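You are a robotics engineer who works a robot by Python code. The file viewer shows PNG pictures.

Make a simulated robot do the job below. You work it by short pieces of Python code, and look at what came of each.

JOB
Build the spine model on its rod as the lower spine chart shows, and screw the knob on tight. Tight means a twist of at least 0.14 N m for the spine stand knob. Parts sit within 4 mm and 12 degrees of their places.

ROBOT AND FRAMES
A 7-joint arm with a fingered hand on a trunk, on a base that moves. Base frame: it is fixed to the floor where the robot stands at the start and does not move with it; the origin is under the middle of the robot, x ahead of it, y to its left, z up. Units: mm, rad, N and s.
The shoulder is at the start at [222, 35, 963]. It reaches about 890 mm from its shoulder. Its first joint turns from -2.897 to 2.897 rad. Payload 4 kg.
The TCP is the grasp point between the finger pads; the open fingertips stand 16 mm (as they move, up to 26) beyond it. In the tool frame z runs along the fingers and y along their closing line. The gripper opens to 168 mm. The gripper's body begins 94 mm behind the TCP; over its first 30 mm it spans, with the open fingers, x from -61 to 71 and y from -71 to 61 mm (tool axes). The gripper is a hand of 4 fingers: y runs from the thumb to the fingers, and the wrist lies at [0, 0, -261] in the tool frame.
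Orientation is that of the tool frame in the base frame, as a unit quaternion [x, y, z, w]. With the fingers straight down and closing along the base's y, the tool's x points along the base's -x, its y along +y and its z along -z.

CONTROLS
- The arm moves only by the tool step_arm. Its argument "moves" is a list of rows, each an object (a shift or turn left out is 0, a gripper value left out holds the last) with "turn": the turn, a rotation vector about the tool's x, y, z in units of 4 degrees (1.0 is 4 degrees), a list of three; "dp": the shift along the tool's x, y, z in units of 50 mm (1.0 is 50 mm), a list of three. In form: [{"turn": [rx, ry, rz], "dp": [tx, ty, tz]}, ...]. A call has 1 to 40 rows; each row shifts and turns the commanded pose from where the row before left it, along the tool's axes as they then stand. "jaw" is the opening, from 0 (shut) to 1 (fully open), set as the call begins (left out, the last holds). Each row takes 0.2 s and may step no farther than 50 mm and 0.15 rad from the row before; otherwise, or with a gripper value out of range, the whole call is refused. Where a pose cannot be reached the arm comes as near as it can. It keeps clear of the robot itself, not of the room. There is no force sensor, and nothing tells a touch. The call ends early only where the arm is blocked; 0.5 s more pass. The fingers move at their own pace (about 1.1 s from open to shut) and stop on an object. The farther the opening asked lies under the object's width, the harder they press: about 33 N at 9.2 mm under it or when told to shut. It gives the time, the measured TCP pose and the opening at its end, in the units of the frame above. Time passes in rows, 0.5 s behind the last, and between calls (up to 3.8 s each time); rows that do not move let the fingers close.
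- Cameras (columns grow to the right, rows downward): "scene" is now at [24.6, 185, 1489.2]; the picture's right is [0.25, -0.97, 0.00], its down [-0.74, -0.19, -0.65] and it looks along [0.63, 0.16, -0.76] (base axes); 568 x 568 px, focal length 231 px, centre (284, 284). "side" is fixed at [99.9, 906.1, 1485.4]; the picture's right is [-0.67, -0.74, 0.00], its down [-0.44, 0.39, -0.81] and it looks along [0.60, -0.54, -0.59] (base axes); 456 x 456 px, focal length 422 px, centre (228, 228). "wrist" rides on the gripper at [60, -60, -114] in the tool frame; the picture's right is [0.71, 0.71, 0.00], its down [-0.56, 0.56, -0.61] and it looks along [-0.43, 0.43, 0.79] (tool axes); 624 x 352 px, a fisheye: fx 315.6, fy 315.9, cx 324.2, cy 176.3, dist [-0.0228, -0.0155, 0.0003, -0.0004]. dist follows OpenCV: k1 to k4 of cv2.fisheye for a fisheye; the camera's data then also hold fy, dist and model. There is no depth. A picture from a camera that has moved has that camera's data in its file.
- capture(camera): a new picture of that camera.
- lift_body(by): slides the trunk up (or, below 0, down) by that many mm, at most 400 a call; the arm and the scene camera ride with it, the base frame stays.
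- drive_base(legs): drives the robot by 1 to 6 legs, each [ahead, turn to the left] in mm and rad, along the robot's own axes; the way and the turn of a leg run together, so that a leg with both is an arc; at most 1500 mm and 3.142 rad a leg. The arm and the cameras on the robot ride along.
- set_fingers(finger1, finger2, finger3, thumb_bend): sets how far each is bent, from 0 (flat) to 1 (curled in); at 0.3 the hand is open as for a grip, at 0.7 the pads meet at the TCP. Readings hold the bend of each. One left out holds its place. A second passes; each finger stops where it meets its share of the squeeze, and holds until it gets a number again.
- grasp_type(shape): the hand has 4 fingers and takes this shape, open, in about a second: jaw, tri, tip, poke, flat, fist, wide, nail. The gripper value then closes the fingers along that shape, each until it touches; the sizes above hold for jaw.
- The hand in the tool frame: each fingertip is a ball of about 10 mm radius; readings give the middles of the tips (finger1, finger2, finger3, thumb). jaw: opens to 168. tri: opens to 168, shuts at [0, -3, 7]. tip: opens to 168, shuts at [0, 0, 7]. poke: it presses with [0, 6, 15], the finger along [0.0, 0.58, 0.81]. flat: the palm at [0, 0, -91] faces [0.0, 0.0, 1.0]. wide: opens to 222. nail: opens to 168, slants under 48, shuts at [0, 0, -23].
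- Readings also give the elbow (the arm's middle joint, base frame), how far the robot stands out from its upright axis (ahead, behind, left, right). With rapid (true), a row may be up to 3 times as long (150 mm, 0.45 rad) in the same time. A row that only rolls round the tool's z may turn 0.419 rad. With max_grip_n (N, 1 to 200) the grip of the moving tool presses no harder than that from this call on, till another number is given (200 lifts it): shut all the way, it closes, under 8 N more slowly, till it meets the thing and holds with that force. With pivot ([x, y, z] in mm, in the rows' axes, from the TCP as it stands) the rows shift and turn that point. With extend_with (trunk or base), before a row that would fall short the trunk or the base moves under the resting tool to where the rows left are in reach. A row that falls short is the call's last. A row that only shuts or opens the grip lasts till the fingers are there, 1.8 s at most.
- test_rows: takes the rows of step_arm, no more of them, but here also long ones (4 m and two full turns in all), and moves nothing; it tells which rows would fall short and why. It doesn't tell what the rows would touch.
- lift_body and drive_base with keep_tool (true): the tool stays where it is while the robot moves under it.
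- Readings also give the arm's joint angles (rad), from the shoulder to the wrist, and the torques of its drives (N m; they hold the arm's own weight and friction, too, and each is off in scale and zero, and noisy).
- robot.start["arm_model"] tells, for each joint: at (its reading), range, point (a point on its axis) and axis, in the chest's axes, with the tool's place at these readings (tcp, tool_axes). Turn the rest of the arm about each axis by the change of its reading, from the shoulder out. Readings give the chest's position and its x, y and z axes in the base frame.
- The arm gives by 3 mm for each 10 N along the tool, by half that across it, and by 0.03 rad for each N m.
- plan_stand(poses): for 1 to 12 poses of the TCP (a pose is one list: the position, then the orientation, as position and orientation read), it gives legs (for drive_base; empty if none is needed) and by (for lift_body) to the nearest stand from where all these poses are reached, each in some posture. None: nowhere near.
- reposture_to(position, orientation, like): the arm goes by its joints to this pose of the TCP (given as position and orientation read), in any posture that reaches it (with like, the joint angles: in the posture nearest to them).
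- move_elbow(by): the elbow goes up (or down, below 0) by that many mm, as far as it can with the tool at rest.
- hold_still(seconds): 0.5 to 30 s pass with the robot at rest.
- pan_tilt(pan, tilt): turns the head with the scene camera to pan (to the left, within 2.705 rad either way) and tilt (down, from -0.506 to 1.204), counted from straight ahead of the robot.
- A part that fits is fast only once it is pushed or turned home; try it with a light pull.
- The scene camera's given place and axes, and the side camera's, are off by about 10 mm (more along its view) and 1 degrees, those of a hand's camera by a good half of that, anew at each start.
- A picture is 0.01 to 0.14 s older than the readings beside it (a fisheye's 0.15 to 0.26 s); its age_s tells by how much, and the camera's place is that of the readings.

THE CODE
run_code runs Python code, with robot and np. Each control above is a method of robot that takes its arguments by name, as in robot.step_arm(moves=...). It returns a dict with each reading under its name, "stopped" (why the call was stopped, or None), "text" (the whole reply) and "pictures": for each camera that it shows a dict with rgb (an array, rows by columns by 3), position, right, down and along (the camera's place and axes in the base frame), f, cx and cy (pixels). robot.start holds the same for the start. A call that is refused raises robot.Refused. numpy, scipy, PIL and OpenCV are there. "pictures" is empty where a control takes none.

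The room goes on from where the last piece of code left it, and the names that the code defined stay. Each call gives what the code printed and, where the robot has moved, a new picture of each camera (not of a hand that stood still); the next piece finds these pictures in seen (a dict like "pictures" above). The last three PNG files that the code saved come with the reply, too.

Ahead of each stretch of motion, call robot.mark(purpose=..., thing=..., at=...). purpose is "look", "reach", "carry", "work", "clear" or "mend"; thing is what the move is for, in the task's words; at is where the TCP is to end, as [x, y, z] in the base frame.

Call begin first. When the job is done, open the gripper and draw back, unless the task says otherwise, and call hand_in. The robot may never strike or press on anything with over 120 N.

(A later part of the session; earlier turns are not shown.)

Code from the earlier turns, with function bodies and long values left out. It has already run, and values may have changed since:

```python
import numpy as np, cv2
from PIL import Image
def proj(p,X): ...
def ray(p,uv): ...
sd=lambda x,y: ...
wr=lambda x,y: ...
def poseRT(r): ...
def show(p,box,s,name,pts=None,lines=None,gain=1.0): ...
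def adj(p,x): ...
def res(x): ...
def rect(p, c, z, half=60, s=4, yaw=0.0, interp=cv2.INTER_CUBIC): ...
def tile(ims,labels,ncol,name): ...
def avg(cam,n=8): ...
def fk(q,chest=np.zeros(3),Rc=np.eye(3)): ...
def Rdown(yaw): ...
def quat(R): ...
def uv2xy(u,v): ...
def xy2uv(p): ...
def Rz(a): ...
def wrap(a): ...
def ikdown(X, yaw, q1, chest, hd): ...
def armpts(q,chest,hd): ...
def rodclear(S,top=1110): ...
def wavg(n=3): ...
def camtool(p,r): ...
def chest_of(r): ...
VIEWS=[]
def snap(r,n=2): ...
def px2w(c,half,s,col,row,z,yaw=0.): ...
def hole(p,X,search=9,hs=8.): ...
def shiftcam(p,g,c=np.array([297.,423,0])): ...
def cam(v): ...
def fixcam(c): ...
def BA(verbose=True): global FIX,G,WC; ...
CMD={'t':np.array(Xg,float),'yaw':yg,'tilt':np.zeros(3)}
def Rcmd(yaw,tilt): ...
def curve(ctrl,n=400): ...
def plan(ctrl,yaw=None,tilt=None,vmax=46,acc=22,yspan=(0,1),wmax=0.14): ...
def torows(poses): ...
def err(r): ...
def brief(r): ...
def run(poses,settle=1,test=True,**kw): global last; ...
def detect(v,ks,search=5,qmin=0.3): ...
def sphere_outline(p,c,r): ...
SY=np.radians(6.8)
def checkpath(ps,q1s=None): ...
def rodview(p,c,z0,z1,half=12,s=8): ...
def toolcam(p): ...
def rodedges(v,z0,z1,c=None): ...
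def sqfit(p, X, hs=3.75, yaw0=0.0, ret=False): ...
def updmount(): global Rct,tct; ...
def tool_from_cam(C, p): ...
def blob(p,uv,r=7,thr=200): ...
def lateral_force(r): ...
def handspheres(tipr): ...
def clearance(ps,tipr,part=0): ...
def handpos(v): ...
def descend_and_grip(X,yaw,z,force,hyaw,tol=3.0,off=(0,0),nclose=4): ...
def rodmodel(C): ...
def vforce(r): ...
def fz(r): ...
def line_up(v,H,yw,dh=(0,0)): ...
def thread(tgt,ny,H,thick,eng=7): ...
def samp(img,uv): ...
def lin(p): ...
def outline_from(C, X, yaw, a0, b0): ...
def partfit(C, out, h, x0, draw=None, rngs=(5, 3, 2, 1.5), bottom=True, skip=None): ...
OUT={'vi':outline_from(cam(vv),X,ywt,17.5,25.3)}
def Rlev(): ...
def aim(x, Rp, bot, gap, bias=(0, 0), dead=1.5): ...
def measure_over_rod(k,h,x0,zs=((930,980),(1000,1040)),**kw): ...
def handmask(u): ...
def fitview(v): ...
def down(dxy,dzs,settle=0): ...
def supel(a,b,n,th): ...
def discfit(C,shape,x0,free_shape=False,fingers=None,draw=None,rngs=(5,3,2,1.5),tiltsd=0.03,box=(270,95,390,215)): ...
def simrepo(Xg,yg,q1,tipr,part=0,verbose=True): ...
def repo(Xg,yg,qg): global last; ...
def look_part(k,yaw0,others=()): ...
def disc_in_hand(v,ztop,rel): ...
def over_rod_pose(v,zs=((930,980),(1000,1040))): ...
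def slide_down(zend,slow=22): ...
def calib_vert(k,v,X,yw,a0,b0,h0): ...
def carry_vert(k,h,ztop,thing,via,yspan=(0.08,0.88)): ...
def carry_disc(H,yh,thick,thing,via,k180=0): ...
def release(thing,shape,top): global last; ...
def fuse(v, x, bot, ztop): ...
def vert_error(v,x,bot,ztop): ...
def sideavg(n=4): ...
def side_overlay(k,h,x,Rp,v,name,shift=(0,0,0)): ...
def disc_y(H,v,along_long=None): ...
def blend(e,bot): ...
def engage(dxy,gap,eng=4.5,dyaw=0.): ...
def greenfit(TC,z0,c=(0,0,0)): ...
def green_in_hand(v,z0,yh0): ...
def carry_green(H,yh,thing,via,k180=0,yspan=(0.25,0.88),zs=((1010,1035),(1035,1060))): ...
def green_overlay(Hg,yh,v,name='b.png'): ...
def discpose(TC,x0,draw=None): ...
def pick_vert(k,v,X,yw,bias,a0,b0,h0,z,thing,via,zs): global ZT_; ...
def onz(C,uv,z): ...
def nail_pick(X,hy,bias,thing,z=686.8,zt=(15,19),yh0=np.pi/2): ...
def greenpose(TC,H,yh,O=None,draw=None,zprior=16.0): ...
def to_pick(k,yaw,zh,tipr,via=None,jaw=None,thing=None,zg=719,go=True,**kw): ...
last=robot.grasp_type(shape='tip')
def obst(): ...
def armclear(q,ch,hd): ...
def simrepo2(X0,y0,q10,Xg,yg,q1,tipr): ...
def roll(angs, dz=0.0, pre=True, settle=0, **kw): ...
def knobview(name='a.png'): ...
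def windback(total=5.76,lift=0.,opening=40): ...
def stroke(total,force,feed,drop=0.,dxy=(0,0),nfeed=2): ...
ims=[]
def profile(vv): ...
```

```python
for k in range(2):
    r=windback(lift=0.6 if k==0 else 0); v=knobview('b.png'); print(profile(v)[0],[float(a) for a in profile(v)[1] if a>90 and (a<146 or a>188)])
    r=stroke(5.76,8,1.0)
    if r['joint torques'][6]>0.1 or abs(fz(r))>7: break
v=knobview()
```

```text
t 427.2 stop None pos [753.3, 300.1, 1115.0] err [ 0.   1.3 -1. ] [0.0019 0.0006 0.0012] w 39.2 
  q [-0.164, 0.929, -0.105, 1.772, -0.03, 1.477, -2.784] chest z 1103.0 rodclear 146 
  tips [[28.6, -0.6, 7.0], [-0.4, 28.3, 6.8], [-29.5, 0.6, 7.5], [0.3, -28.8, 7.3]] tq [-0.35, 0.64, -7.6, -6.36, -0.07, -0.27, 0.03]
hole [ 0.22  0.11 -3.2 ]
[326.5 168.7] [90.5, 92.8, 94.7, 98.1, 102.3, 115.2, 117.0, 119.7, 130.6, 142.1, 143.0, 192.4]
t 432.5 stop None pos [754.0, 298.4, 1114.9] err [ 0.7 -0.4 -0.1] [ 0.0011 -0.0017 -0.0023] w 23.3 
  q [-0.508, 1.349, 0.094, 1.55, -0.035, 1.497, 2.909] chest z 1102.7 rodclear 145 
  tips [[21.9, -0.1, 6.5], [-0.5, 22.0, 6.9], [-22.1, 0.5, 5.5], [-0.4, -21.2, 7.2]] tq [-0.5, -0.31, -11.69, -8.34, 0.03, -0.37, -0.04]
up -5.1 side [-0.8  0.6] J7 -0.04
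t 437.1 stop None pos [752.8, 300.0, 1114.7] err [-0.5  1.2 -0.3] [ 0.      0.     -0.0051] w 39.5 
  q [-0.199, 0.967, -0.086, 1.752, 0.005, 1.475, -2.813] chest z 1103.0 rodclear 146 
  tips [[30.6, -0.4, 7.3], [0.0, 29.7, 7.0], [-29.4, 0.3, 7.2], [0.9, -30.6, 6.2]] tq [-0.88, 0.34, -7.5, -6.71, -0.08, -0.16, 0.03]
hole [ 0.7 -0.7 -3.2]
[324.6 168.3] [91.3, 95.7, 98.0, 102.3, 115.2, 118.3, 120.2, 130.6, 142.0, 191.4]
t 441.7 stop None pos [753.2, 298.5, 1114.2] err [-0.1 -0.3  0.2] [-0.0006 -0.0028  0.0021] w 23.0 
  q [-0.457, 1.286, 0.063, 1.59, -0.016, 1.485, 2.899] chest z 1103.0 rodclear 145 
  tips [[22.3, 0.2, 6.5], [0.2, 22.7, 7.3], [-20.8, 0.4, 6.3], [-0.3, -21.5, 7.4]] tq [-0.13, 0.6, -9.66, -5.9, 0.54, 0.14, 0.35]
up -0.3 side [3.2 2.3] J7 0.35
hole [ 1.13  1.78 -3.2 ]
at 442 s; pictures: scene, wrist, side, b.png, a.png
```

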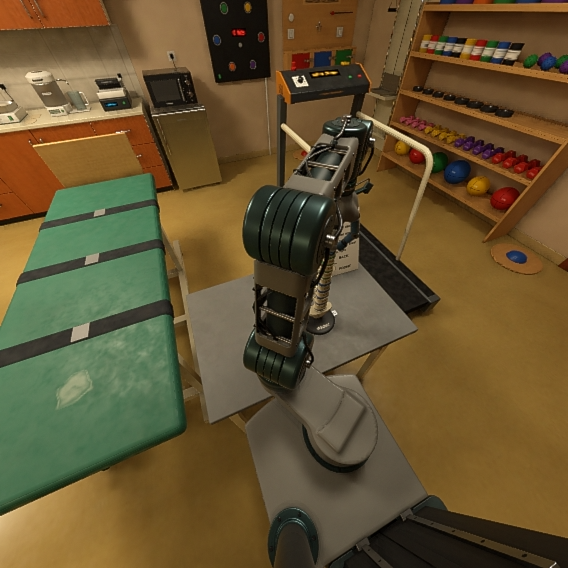

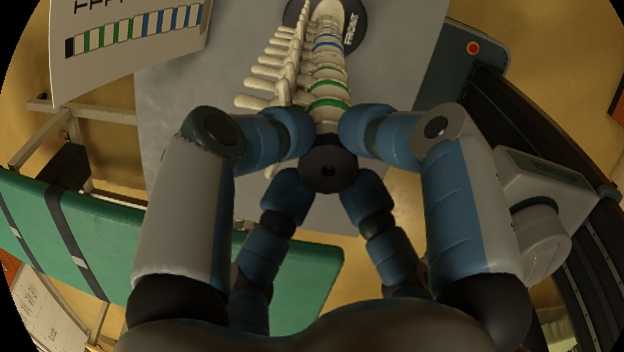

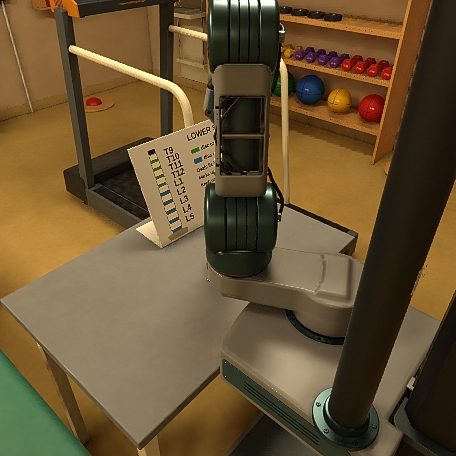

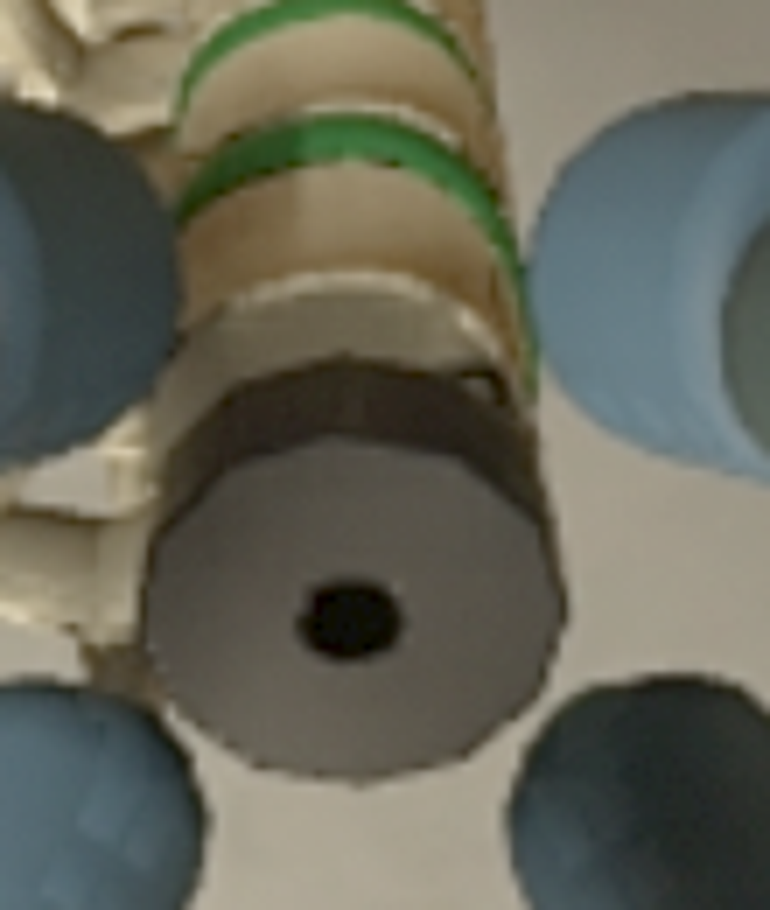

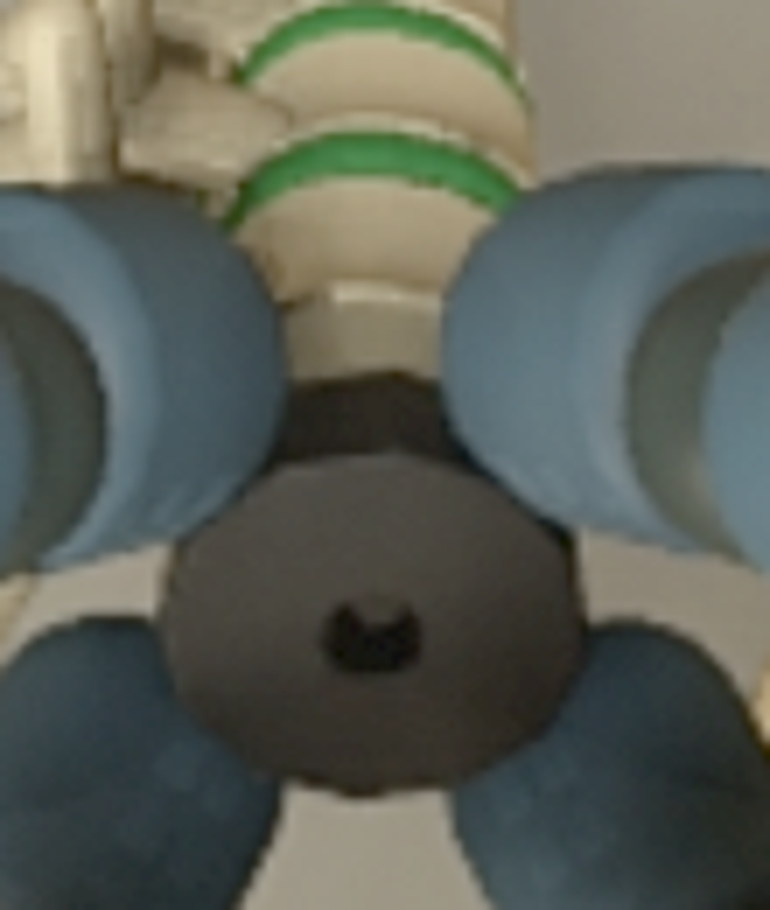

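```python
print(last['text'])
vh=[vv for vv in VIEWS if abs(vv['r'].get('time',0)-405.0)<0.3][0]; TC=toolcam(vh['p']); st=onz(TC,(326.2,120.4),-51.3)
ims=[]
for dz in (11,13.5,16):
    c0=st-[0,0,dz]; R_=Rz(SY-np.radians(30)); O=OUT['vc']
    L=[proj(TC,np.c_[np.r_[O,O[:1]],np.zeros(len(O)+1)]@R_.T+c0),proj(TC,np.array([[1,1,0],[1,-1,0],[-1,-1,0],[-1,1,0],[1,1,0]])*3.75@R_.T+c0)]
    ims.append(np.array(show(vh['p'],(298,78,354,134),8,None,lines=L,gain=1.2)))
Image.fromarray(np.hstack(ims)).save('a.png')
vo=VIEWS[-2]; TC=toolcam(vo['p']); print(vo['r']['position']); ims=[]
for zt in (-2.4,-3.4):
  Hk=hole(TC,np.array([0,0,zt]),search=6)[0]; a=np.radians(np.arange(0,361,30)+45); Pg=np.c_[14.7*np.cos(a),14.7*np.sin(a),0*a]
  R_=Rz(SY-np.radians(33))
  L=[proj(TC,Pg+Hk),proj(TC,Pg+Hk-[0,0,11])]+[proj(TC,np.c_[O,np.zeros(len(O))]@R_.T+Hk-[0,0,d]) for d in (15,20)]
  ims.append(np.array(show(vo['p'],(287,100,363,200),8,None,lines=L,gain=1.5)))
Image.fromarray(np.hstack(ims)).save('b.png')
```

```text
time: 441.7
position: [753.2, 298.5, 1114.2]
orientation: [-0.531, 0.848, -0.001, 0.001]
grip_width: 23.0
shape: jaw
bend: [0.64, 0.64, 0.65, 0.65]
fingertips: [[22.3, 0.2, 6.5], [0.2, 22.7, 7.3], [-20.8, 0.4, 6.3], [-0.3, -21.5, 7.4]]
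joint angles: [-0.457, 1.286, 0.063, 1.59, -0.016, 1.485, 2.899]
joint torques: [-0.13, 0.6, -9.66, -5.9, 0.54, 0.14, 0.35]
elbow: [535.5, 485.8, 1362.7]
joints allow a turn about the tool's z of: [1.222, -5.934]
trunk travel left (down, up): [-587.0, 3.0]
robot x, y, heading: [297.1, 422.8, 0.118]
stands out: [506.0, 258.0, 267.0, 290.0]
chest position: [295.1, 423.6, 1103.0]
chest axes: [[0.993, 0.1184, -0.0002], [-0.1184, 0.993, 0.0], [0.0002, 0.0, 1.0]]
head pan, tilt: [-0.38, 0.899]
[752.8, 300.0, 1114.7]
at 442 s; pictures: a.png, b.png
```

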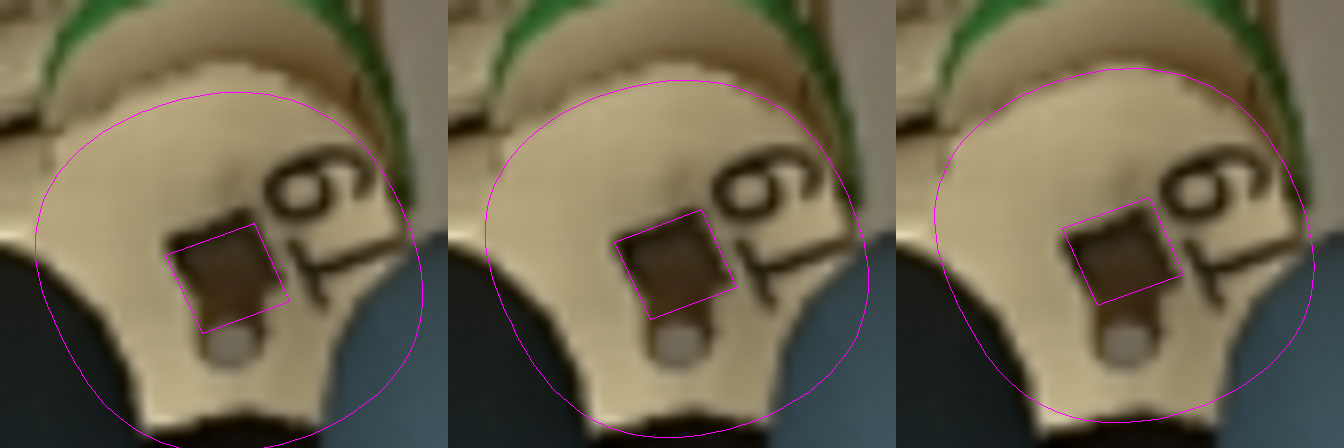

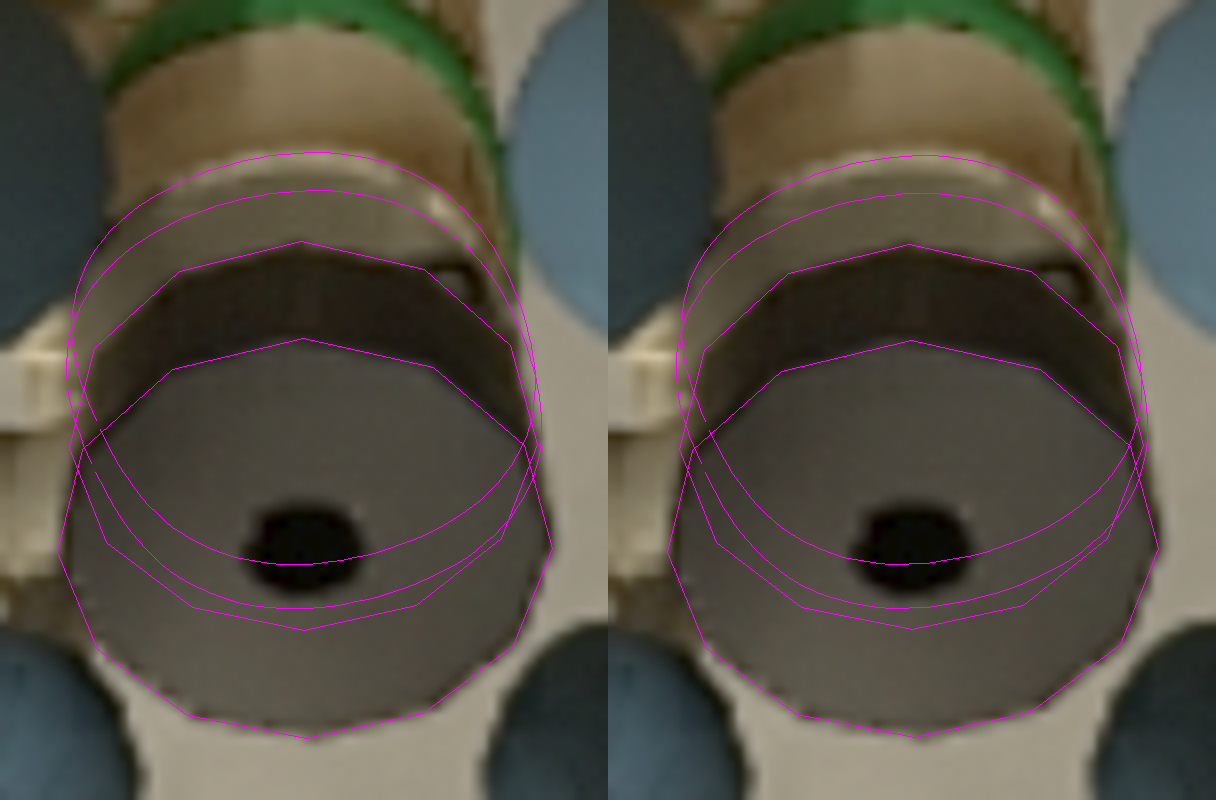

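```python
robot.mark(purpose='clear',thing='spine stand knob',at=[680,130,1170])
r=run([],settle=1,test=False,jaw=50/168); print('J7',r['joint torques'][6]); vf=knobview('b.png'); print(profile(vf)[0],[float(a) for a in profile(vf)[1] if a>90 and (a<146 or a>188)])
t=CMD['t']; ps=plan([[t[0],t[1],1170],[735,250,1195],[680,130,1170]],yaw=CMD['yaw']+np.radians(0),acc=18)
print(clearance(ps,(34,)*4)[:3],clearance(ps,(94,)*4)[2:],robot.test_rows(moves=torows(ps))['text'])
```

```text
t 442.8 stop None pos [752.8, 298.6, 1114.0] err [-0.5 -0.2  0. ] [ 0.      0.     -0.0085] w 49.9 
  q [-0.457, 1.286, 0.063, 1.592, -0.012, 1.485, 2.904] chest z 1103.0 rodclear 144 
  tips [[34.9, 0.0, 7.1], [1.3, 35.4, 6.2], [-34.0, -0.2, 5.6], [0.2, -35.3, 6.9]] tq [-0.75, 0.09, -9.41, -6.69, 0.05, -0.18, -0.01]
J7 -0.01
hole [ 1.4   1.49 -3.2 ]
[326.8 171.7] [91.8, 94.3, 95.5, 98.3, 104.8, 114.7, 118.2, 119.8, 122.7, 126.7, 132.5, 144.5, 193.7]
[8, 20, 35] [57, 55, 54, 61, 75, 83] every row is in reach
fingertips at the last pose, as now bent (base frame): [[664.0, 99.0, 1163.0], [648.0, 146.0, 1163.0], [694.0, 161.0, 1164.0], [710.0, 115.0, 1163.0]]
at 443 s; pictures: scene, wrist, side, b.png
```

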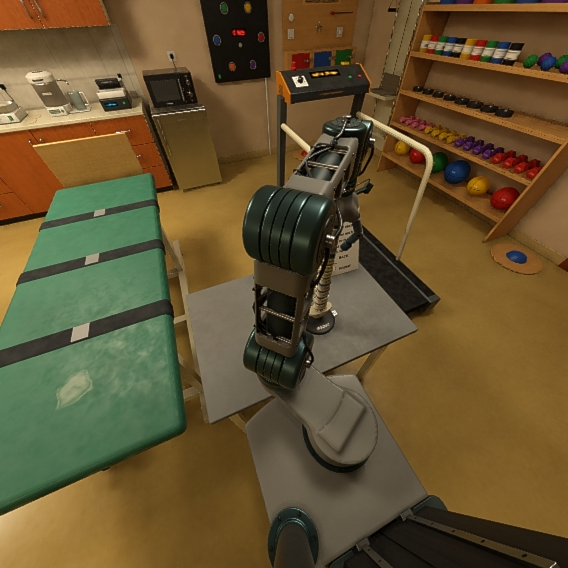

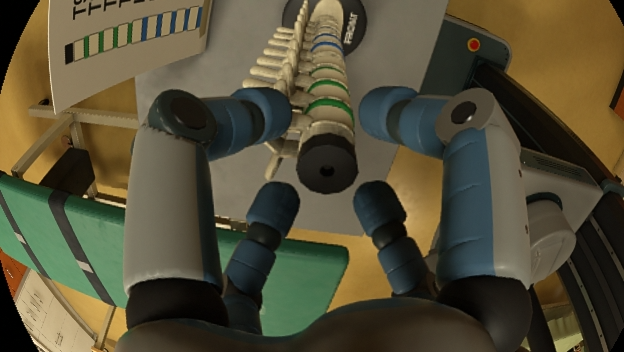

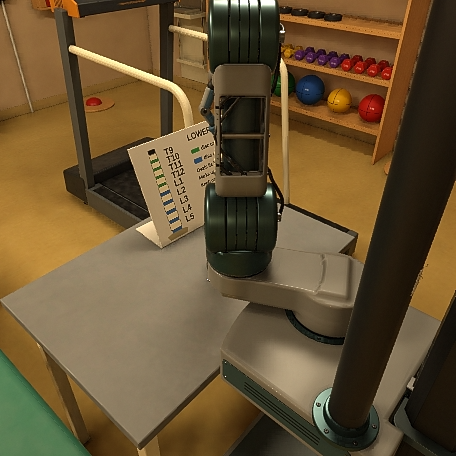

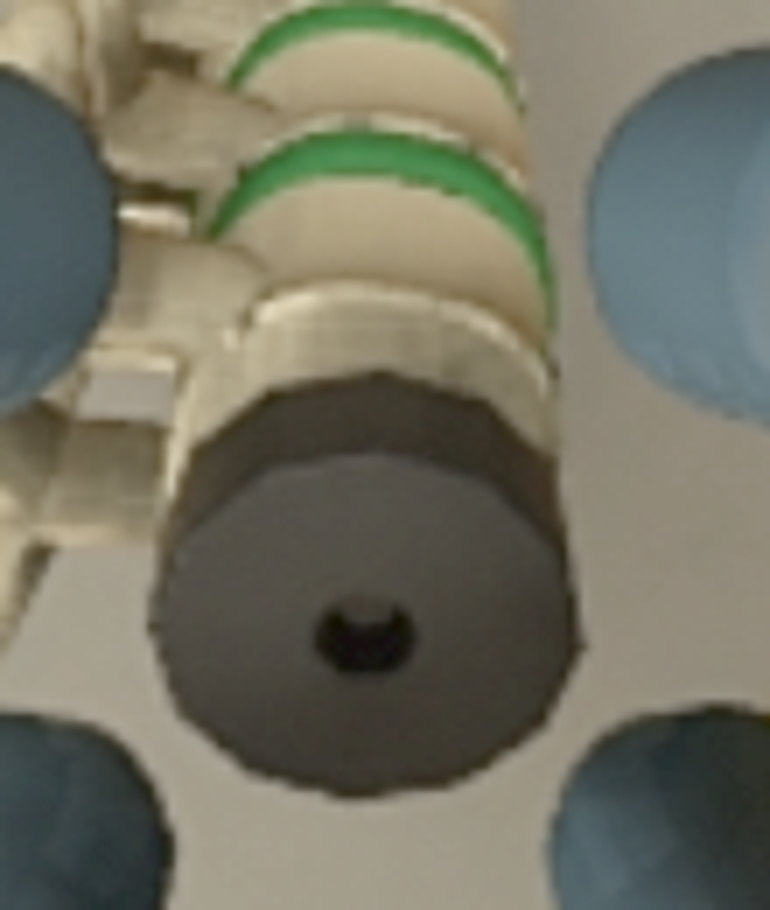

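```python
TC=toolcam(vf['p']); S=sideavg(); ch,hd=chest_of(last); kp=np.array([751.8,297.9,1096])
for Xe,yg in (([680,130,1170],63),([690,150,1130],63),([660,170,1125],63),([640,180,1120],75),([620,200,1120],75),([700,140,1110],75),([650,160,1110],80),([600,230,1110],80)):
    Rw=Rz(np.radians(yg)); pl=Rw.T@(kp-Xe); d=pl-TC['position']; los=[]
    for q1 in (-0.4,0,0.4,0.8):
        q=ikdown(Xe,np.radians(yg),q1,ch,hd)
        if q is None: los.append(None); continue
        A=np.r_[armpts(q,ch,hd),[[*fk(q,ch,Rz(hd))[0][2],70]]]; a=S['position']; b=kp-a; s=np.clip((A[:,:3]-a)@b/(b@b),0,1); los.append(int((np.linalg.norm(A[:,:3]-a-s[:,None]*b,axis=1)-A[:,3]).min()))
    print(Xe,yg,'px',proj(TC,pl)[0].round(),'angle',round(np.degrees(np.arctan2(np.hypot(*d[:2]),-d[2]))),'dist',round(np.linalg.norm(d)),'side los',los)
```

```text
[680, 130, 1170] 63 px [204. 239.] angle 53 dist 320 side los [-9, 2, 45, 107]
[690, 150, 1130] 63 px [205. 263.] angle 57 dist 280 side los [-17, -1, 43, 107]
[660, 170, 1125] 63 px [169. 244.] angle 57 dist 266 side los [-19, -5, 40, 107]
[640, 180, 1120] 75 px [116. 205.] angle 55 dist 250 side los [-20, -7, 37, 106]
[620, 200, 1120] 75 px [ 95. 176.] angle 54 dist 241 side los [-22, -11, 34, 106]
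[700, 140, 1110] 75 px [175. 272.] angle 61 dist 269 side los [-16, 0, 45, 107]
[650, 160, 1110] 80 px [109. 222.] angle 59 dist 253 side los [-18, -4, 40, 105]
[600, 230, 1110] 80 px [ 62. 122.] angle 53 dist 217 side los [-26, -15, 24, 108]
at 443 s; pictures: none, as the robot has not moved
```

```python
t=CMD['t']; robot.mark(purpose='clear',thing='spine stand knob',at=[628,170,1112])
ps=plan([[t[0],t[1],1172],[725,265,1195],[640,182,1165],[628,170,1112]],yaw=CMD['yaw']+np.radians(17),yspan=(0.25,1),acc=18)
c=clearance(ps,(94,)*4); print(c); assert min(c[2:])>20
r=run(ps,settle=2,jaw=1.0,max_grip_n=200)
vz=snap(r,4); TC=toolcam(vz['p']); Rw,tw=handpos(vz); u=proj(TC,Rw.T@(kp-tw))[0]; print(u)
show(vz['p'],(int(u[0])-45,int(u[1])-50,int(u[0])+45,int(u[1])+40),10,'a.png',gain=1.7)
show(sideavg(),(192,110,272,290),6,'b.png',gain=1.2)
```

```text
[46, 54, 65, 65, 61, 61, 70, 79, 83]
t 445.2 stop None pos [627.2, 170.0, 1112.1] err [-0.8  0.   0.1] [ 0.0043  0.0011 -0.0097] w 166.8 
  q [-0.182, 1.517, 0.023, 1.641, -0.01, 1.482, 2.101] chest z 1102.6 rodclear 212 
  tips [[92.5, 0.1, 7.4], [-0.1, 94.2, 7.2], [-92.7, 0.4, 6.0], [0.2, -92.7, 6.5]] tq [-1.19, 0.62, -9.19, -6.26, 0.08, -0.24, -0.04]
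[ 86.23385574 196.64439446]
at 445 s; pictures: scene, wrist, side, a.png, b.png
```

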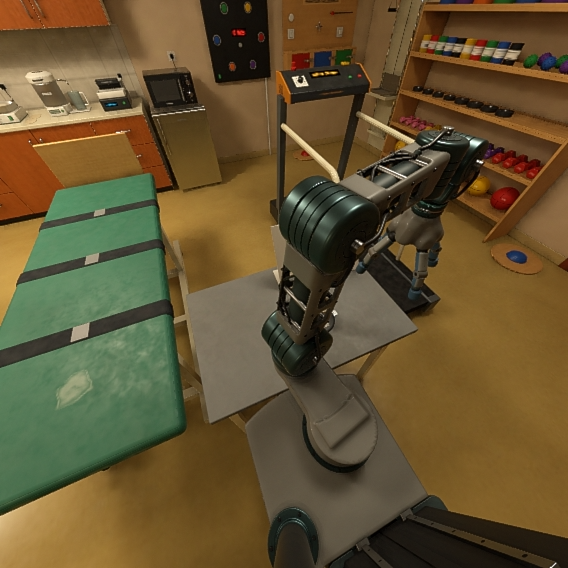

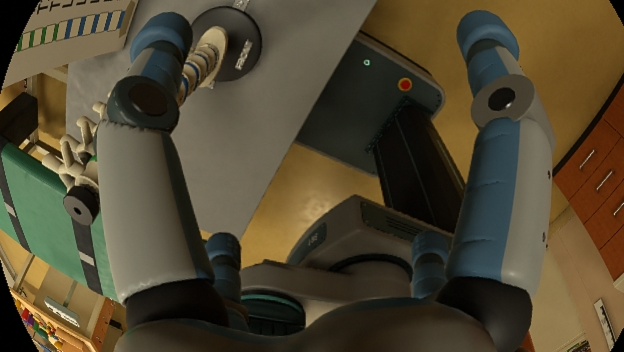

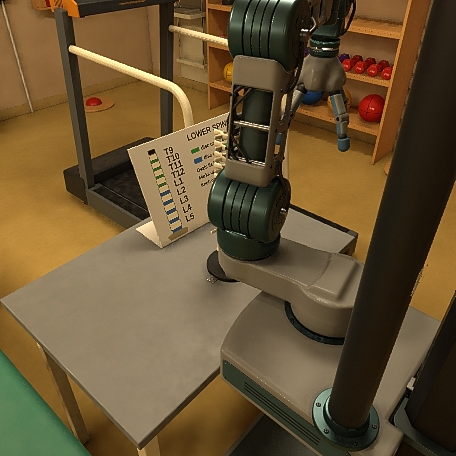

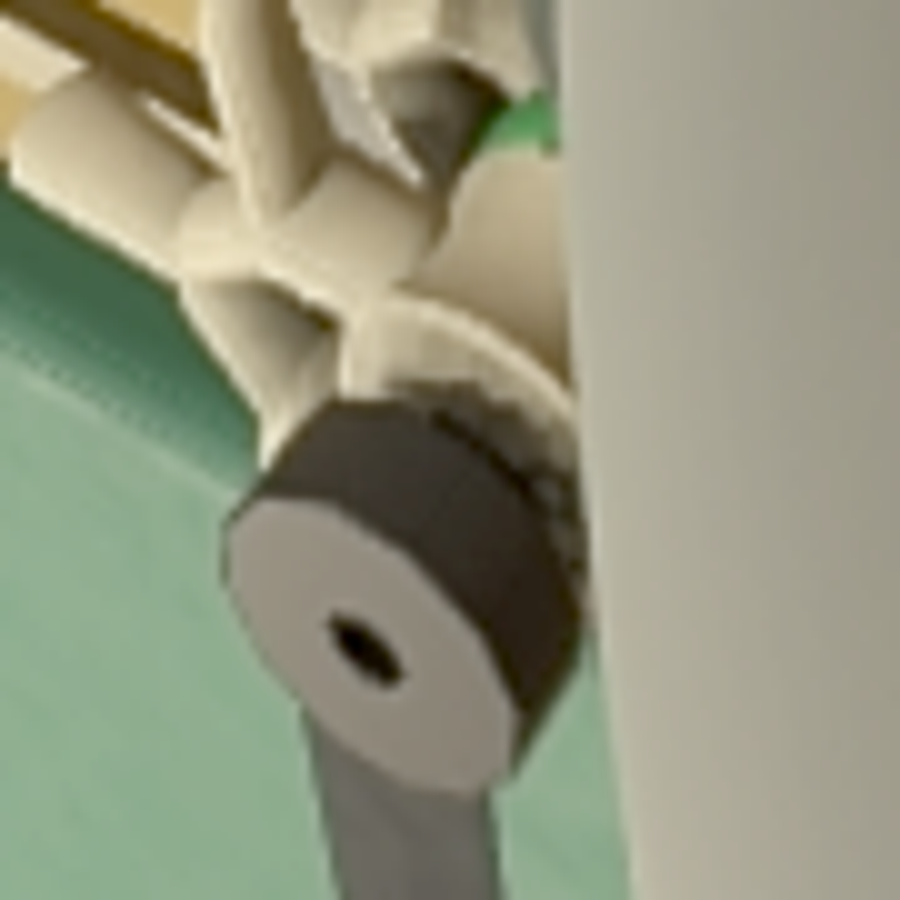

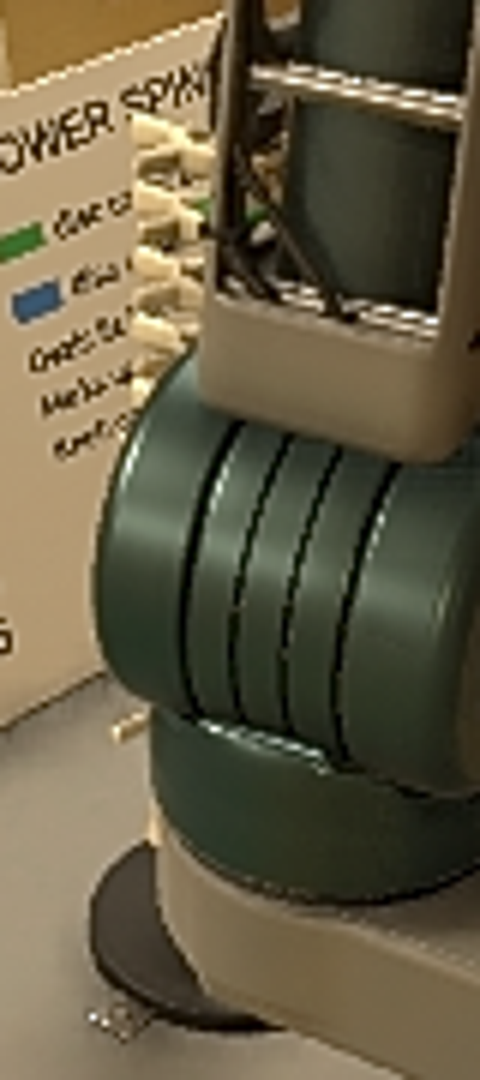

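```python
C=cam(vz); box=(int(u[0])-45,int(u[1])-50,int(u[0])+45,int(u[1])+40)
px=lambda a,b:np.array([box[0]+a/10-.5,box[1]+b/10-.5])
hc=px(366,650); d=ray(C,hc)[0]; o=C['position']; s=(kp[:2]-o[:2])@d[:2]/(d[:2]@d[:2]); Kt=o+s*d; print('knob top centre',Kt.round(1),'cam',o.round())
a=np.radians(np.arange(0,361,6)); Cc=np.c_[np.cos(a),np.sin(a),0*a]; O=OUT['vc']; O3=np.c_[np.r_[O,O[:1]],np.zeros(len(O)+1)]@Rz(SY).T
ims=[]
for dd in (15,18):
    L=[proj(C,14.5*Cc+Kt),proj(C,14.5*Cc+Kt-[0,0,11]),proj(C,O3+Kt-[0,0,dd])]
    ims.append(np.array(show(vz['p'],(box[0]+15,box[1]+20,box[0]+65,box[1]+85),12,None,lines=L,gain=2.0)))
Image.fromarray(np.hstack(ims)).save('a.png')
pq,_=wavg(8); show(pq,(box[0]+25,box[1]+25,box[0]+65,box[1]+70),22,'b.png',gain=2.4)
```

```text
knob top centre [ 751.8  297.9 1110.9] cam [ 680.   98. 1229.]
at 445 s; pictures: a.png, b.png
```

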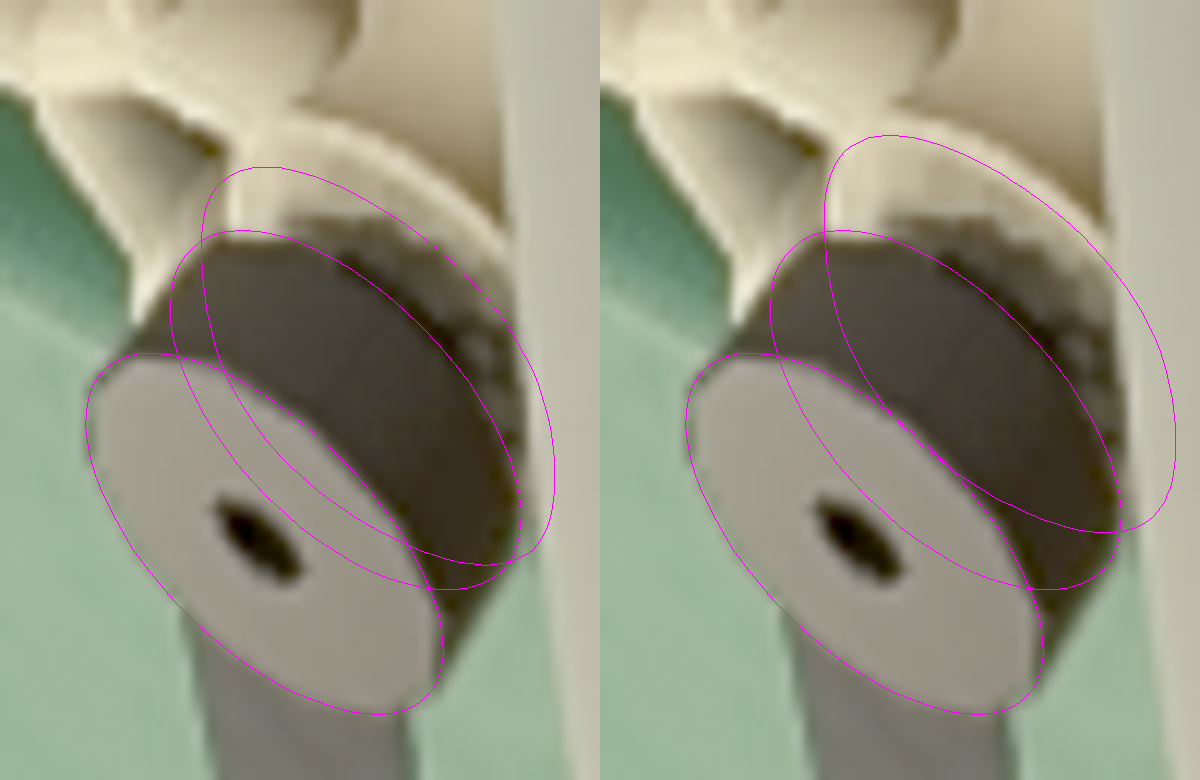

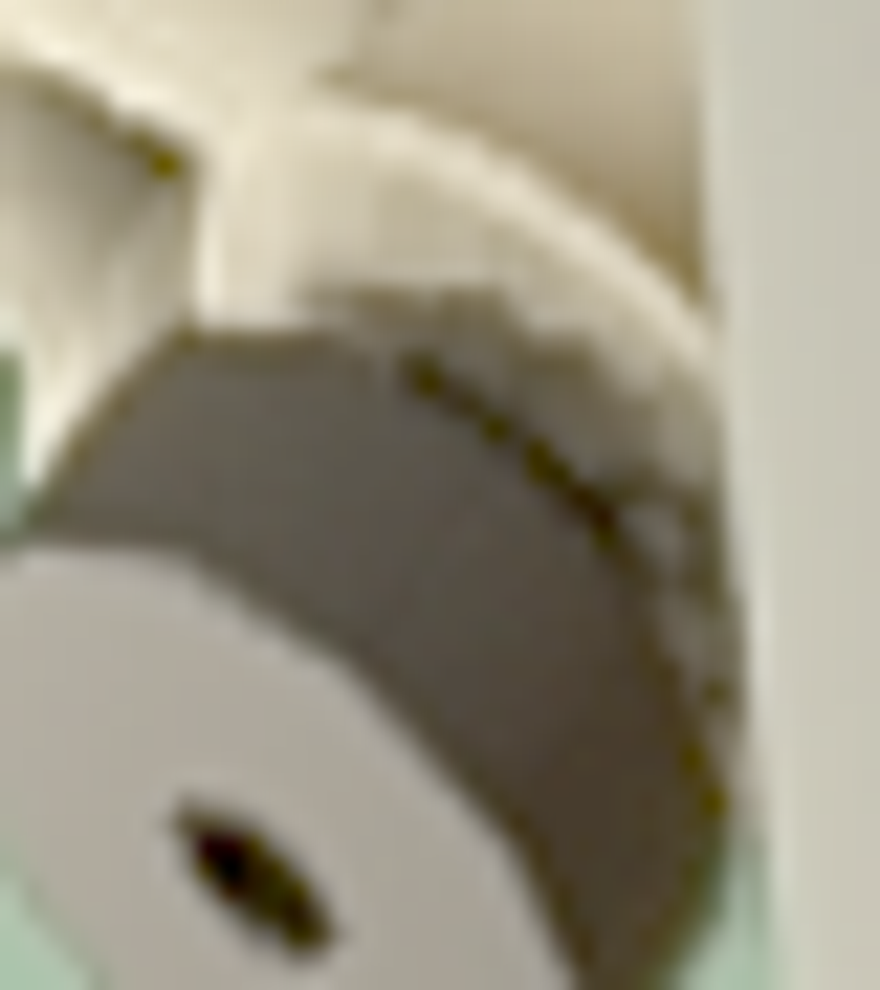

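```python
S=sideavg(); a=np.array(show(robot.start['pictures']['side'],(110,100,290,300),3,None)); b=np.array(show(S,(110,100,290,300),3,None))
Image.fromarray(np.hstack([a,b])).save('a.png')
g=lambda p:cv2.cvtColor(p['rgb'],cv2.COLOR_RGB2GRAY).astype(np.float32)
for nm,(x0,y0,x1,y1) in (('chart',(128,140,200,250)),('table corner',(100,400,180,455))):
    print(nm,cv2.phaseCorrelate(g(robot.start['pictures']['side'])[y0:y1,x0:x1],g(S)[y0:y1,x0:x1]))
ims=[np.array(show(vv['p'],(255,0,395,200),4,None,gain=1.3)) for vv in (vh,vf)]
Image.fromarray(np.hstack(ims)).save('b.png')
```

```text
chart ((-0.038062576428302464, -0.061022604187130014), 0.9812202985639925)
table corner ((0.04357064200838323, -0.007203533738938006), 0.9872393770515919)
at 445 s; pictures: a.png, b.png
```

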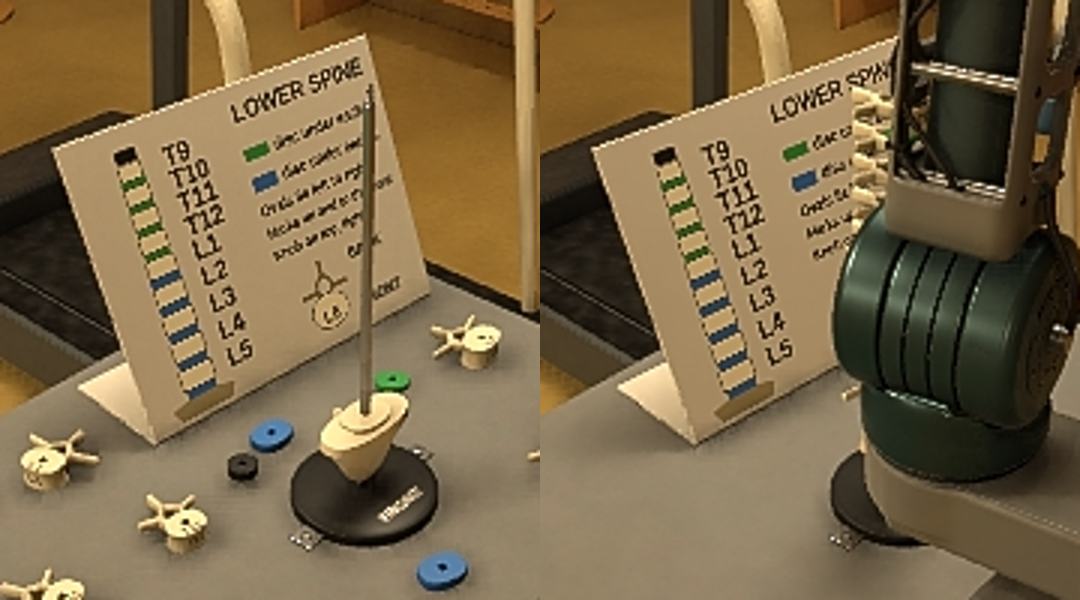

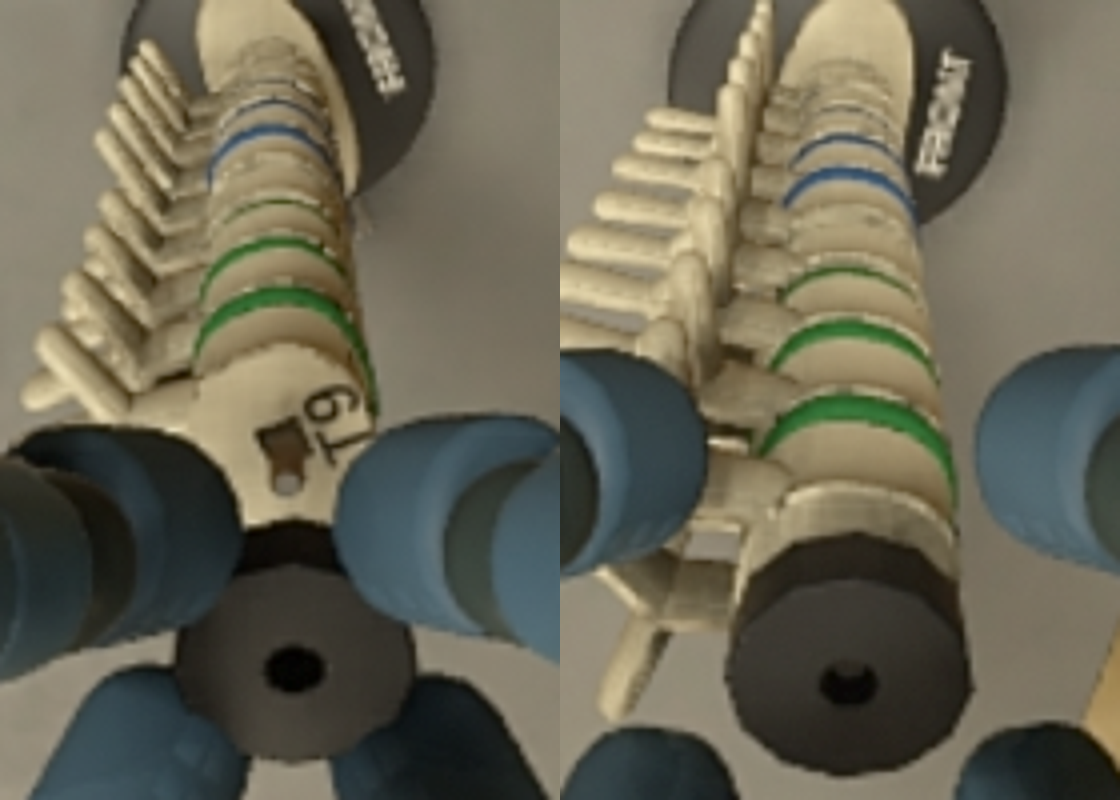

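Request:
hand_in()

```text
Handed in.
```

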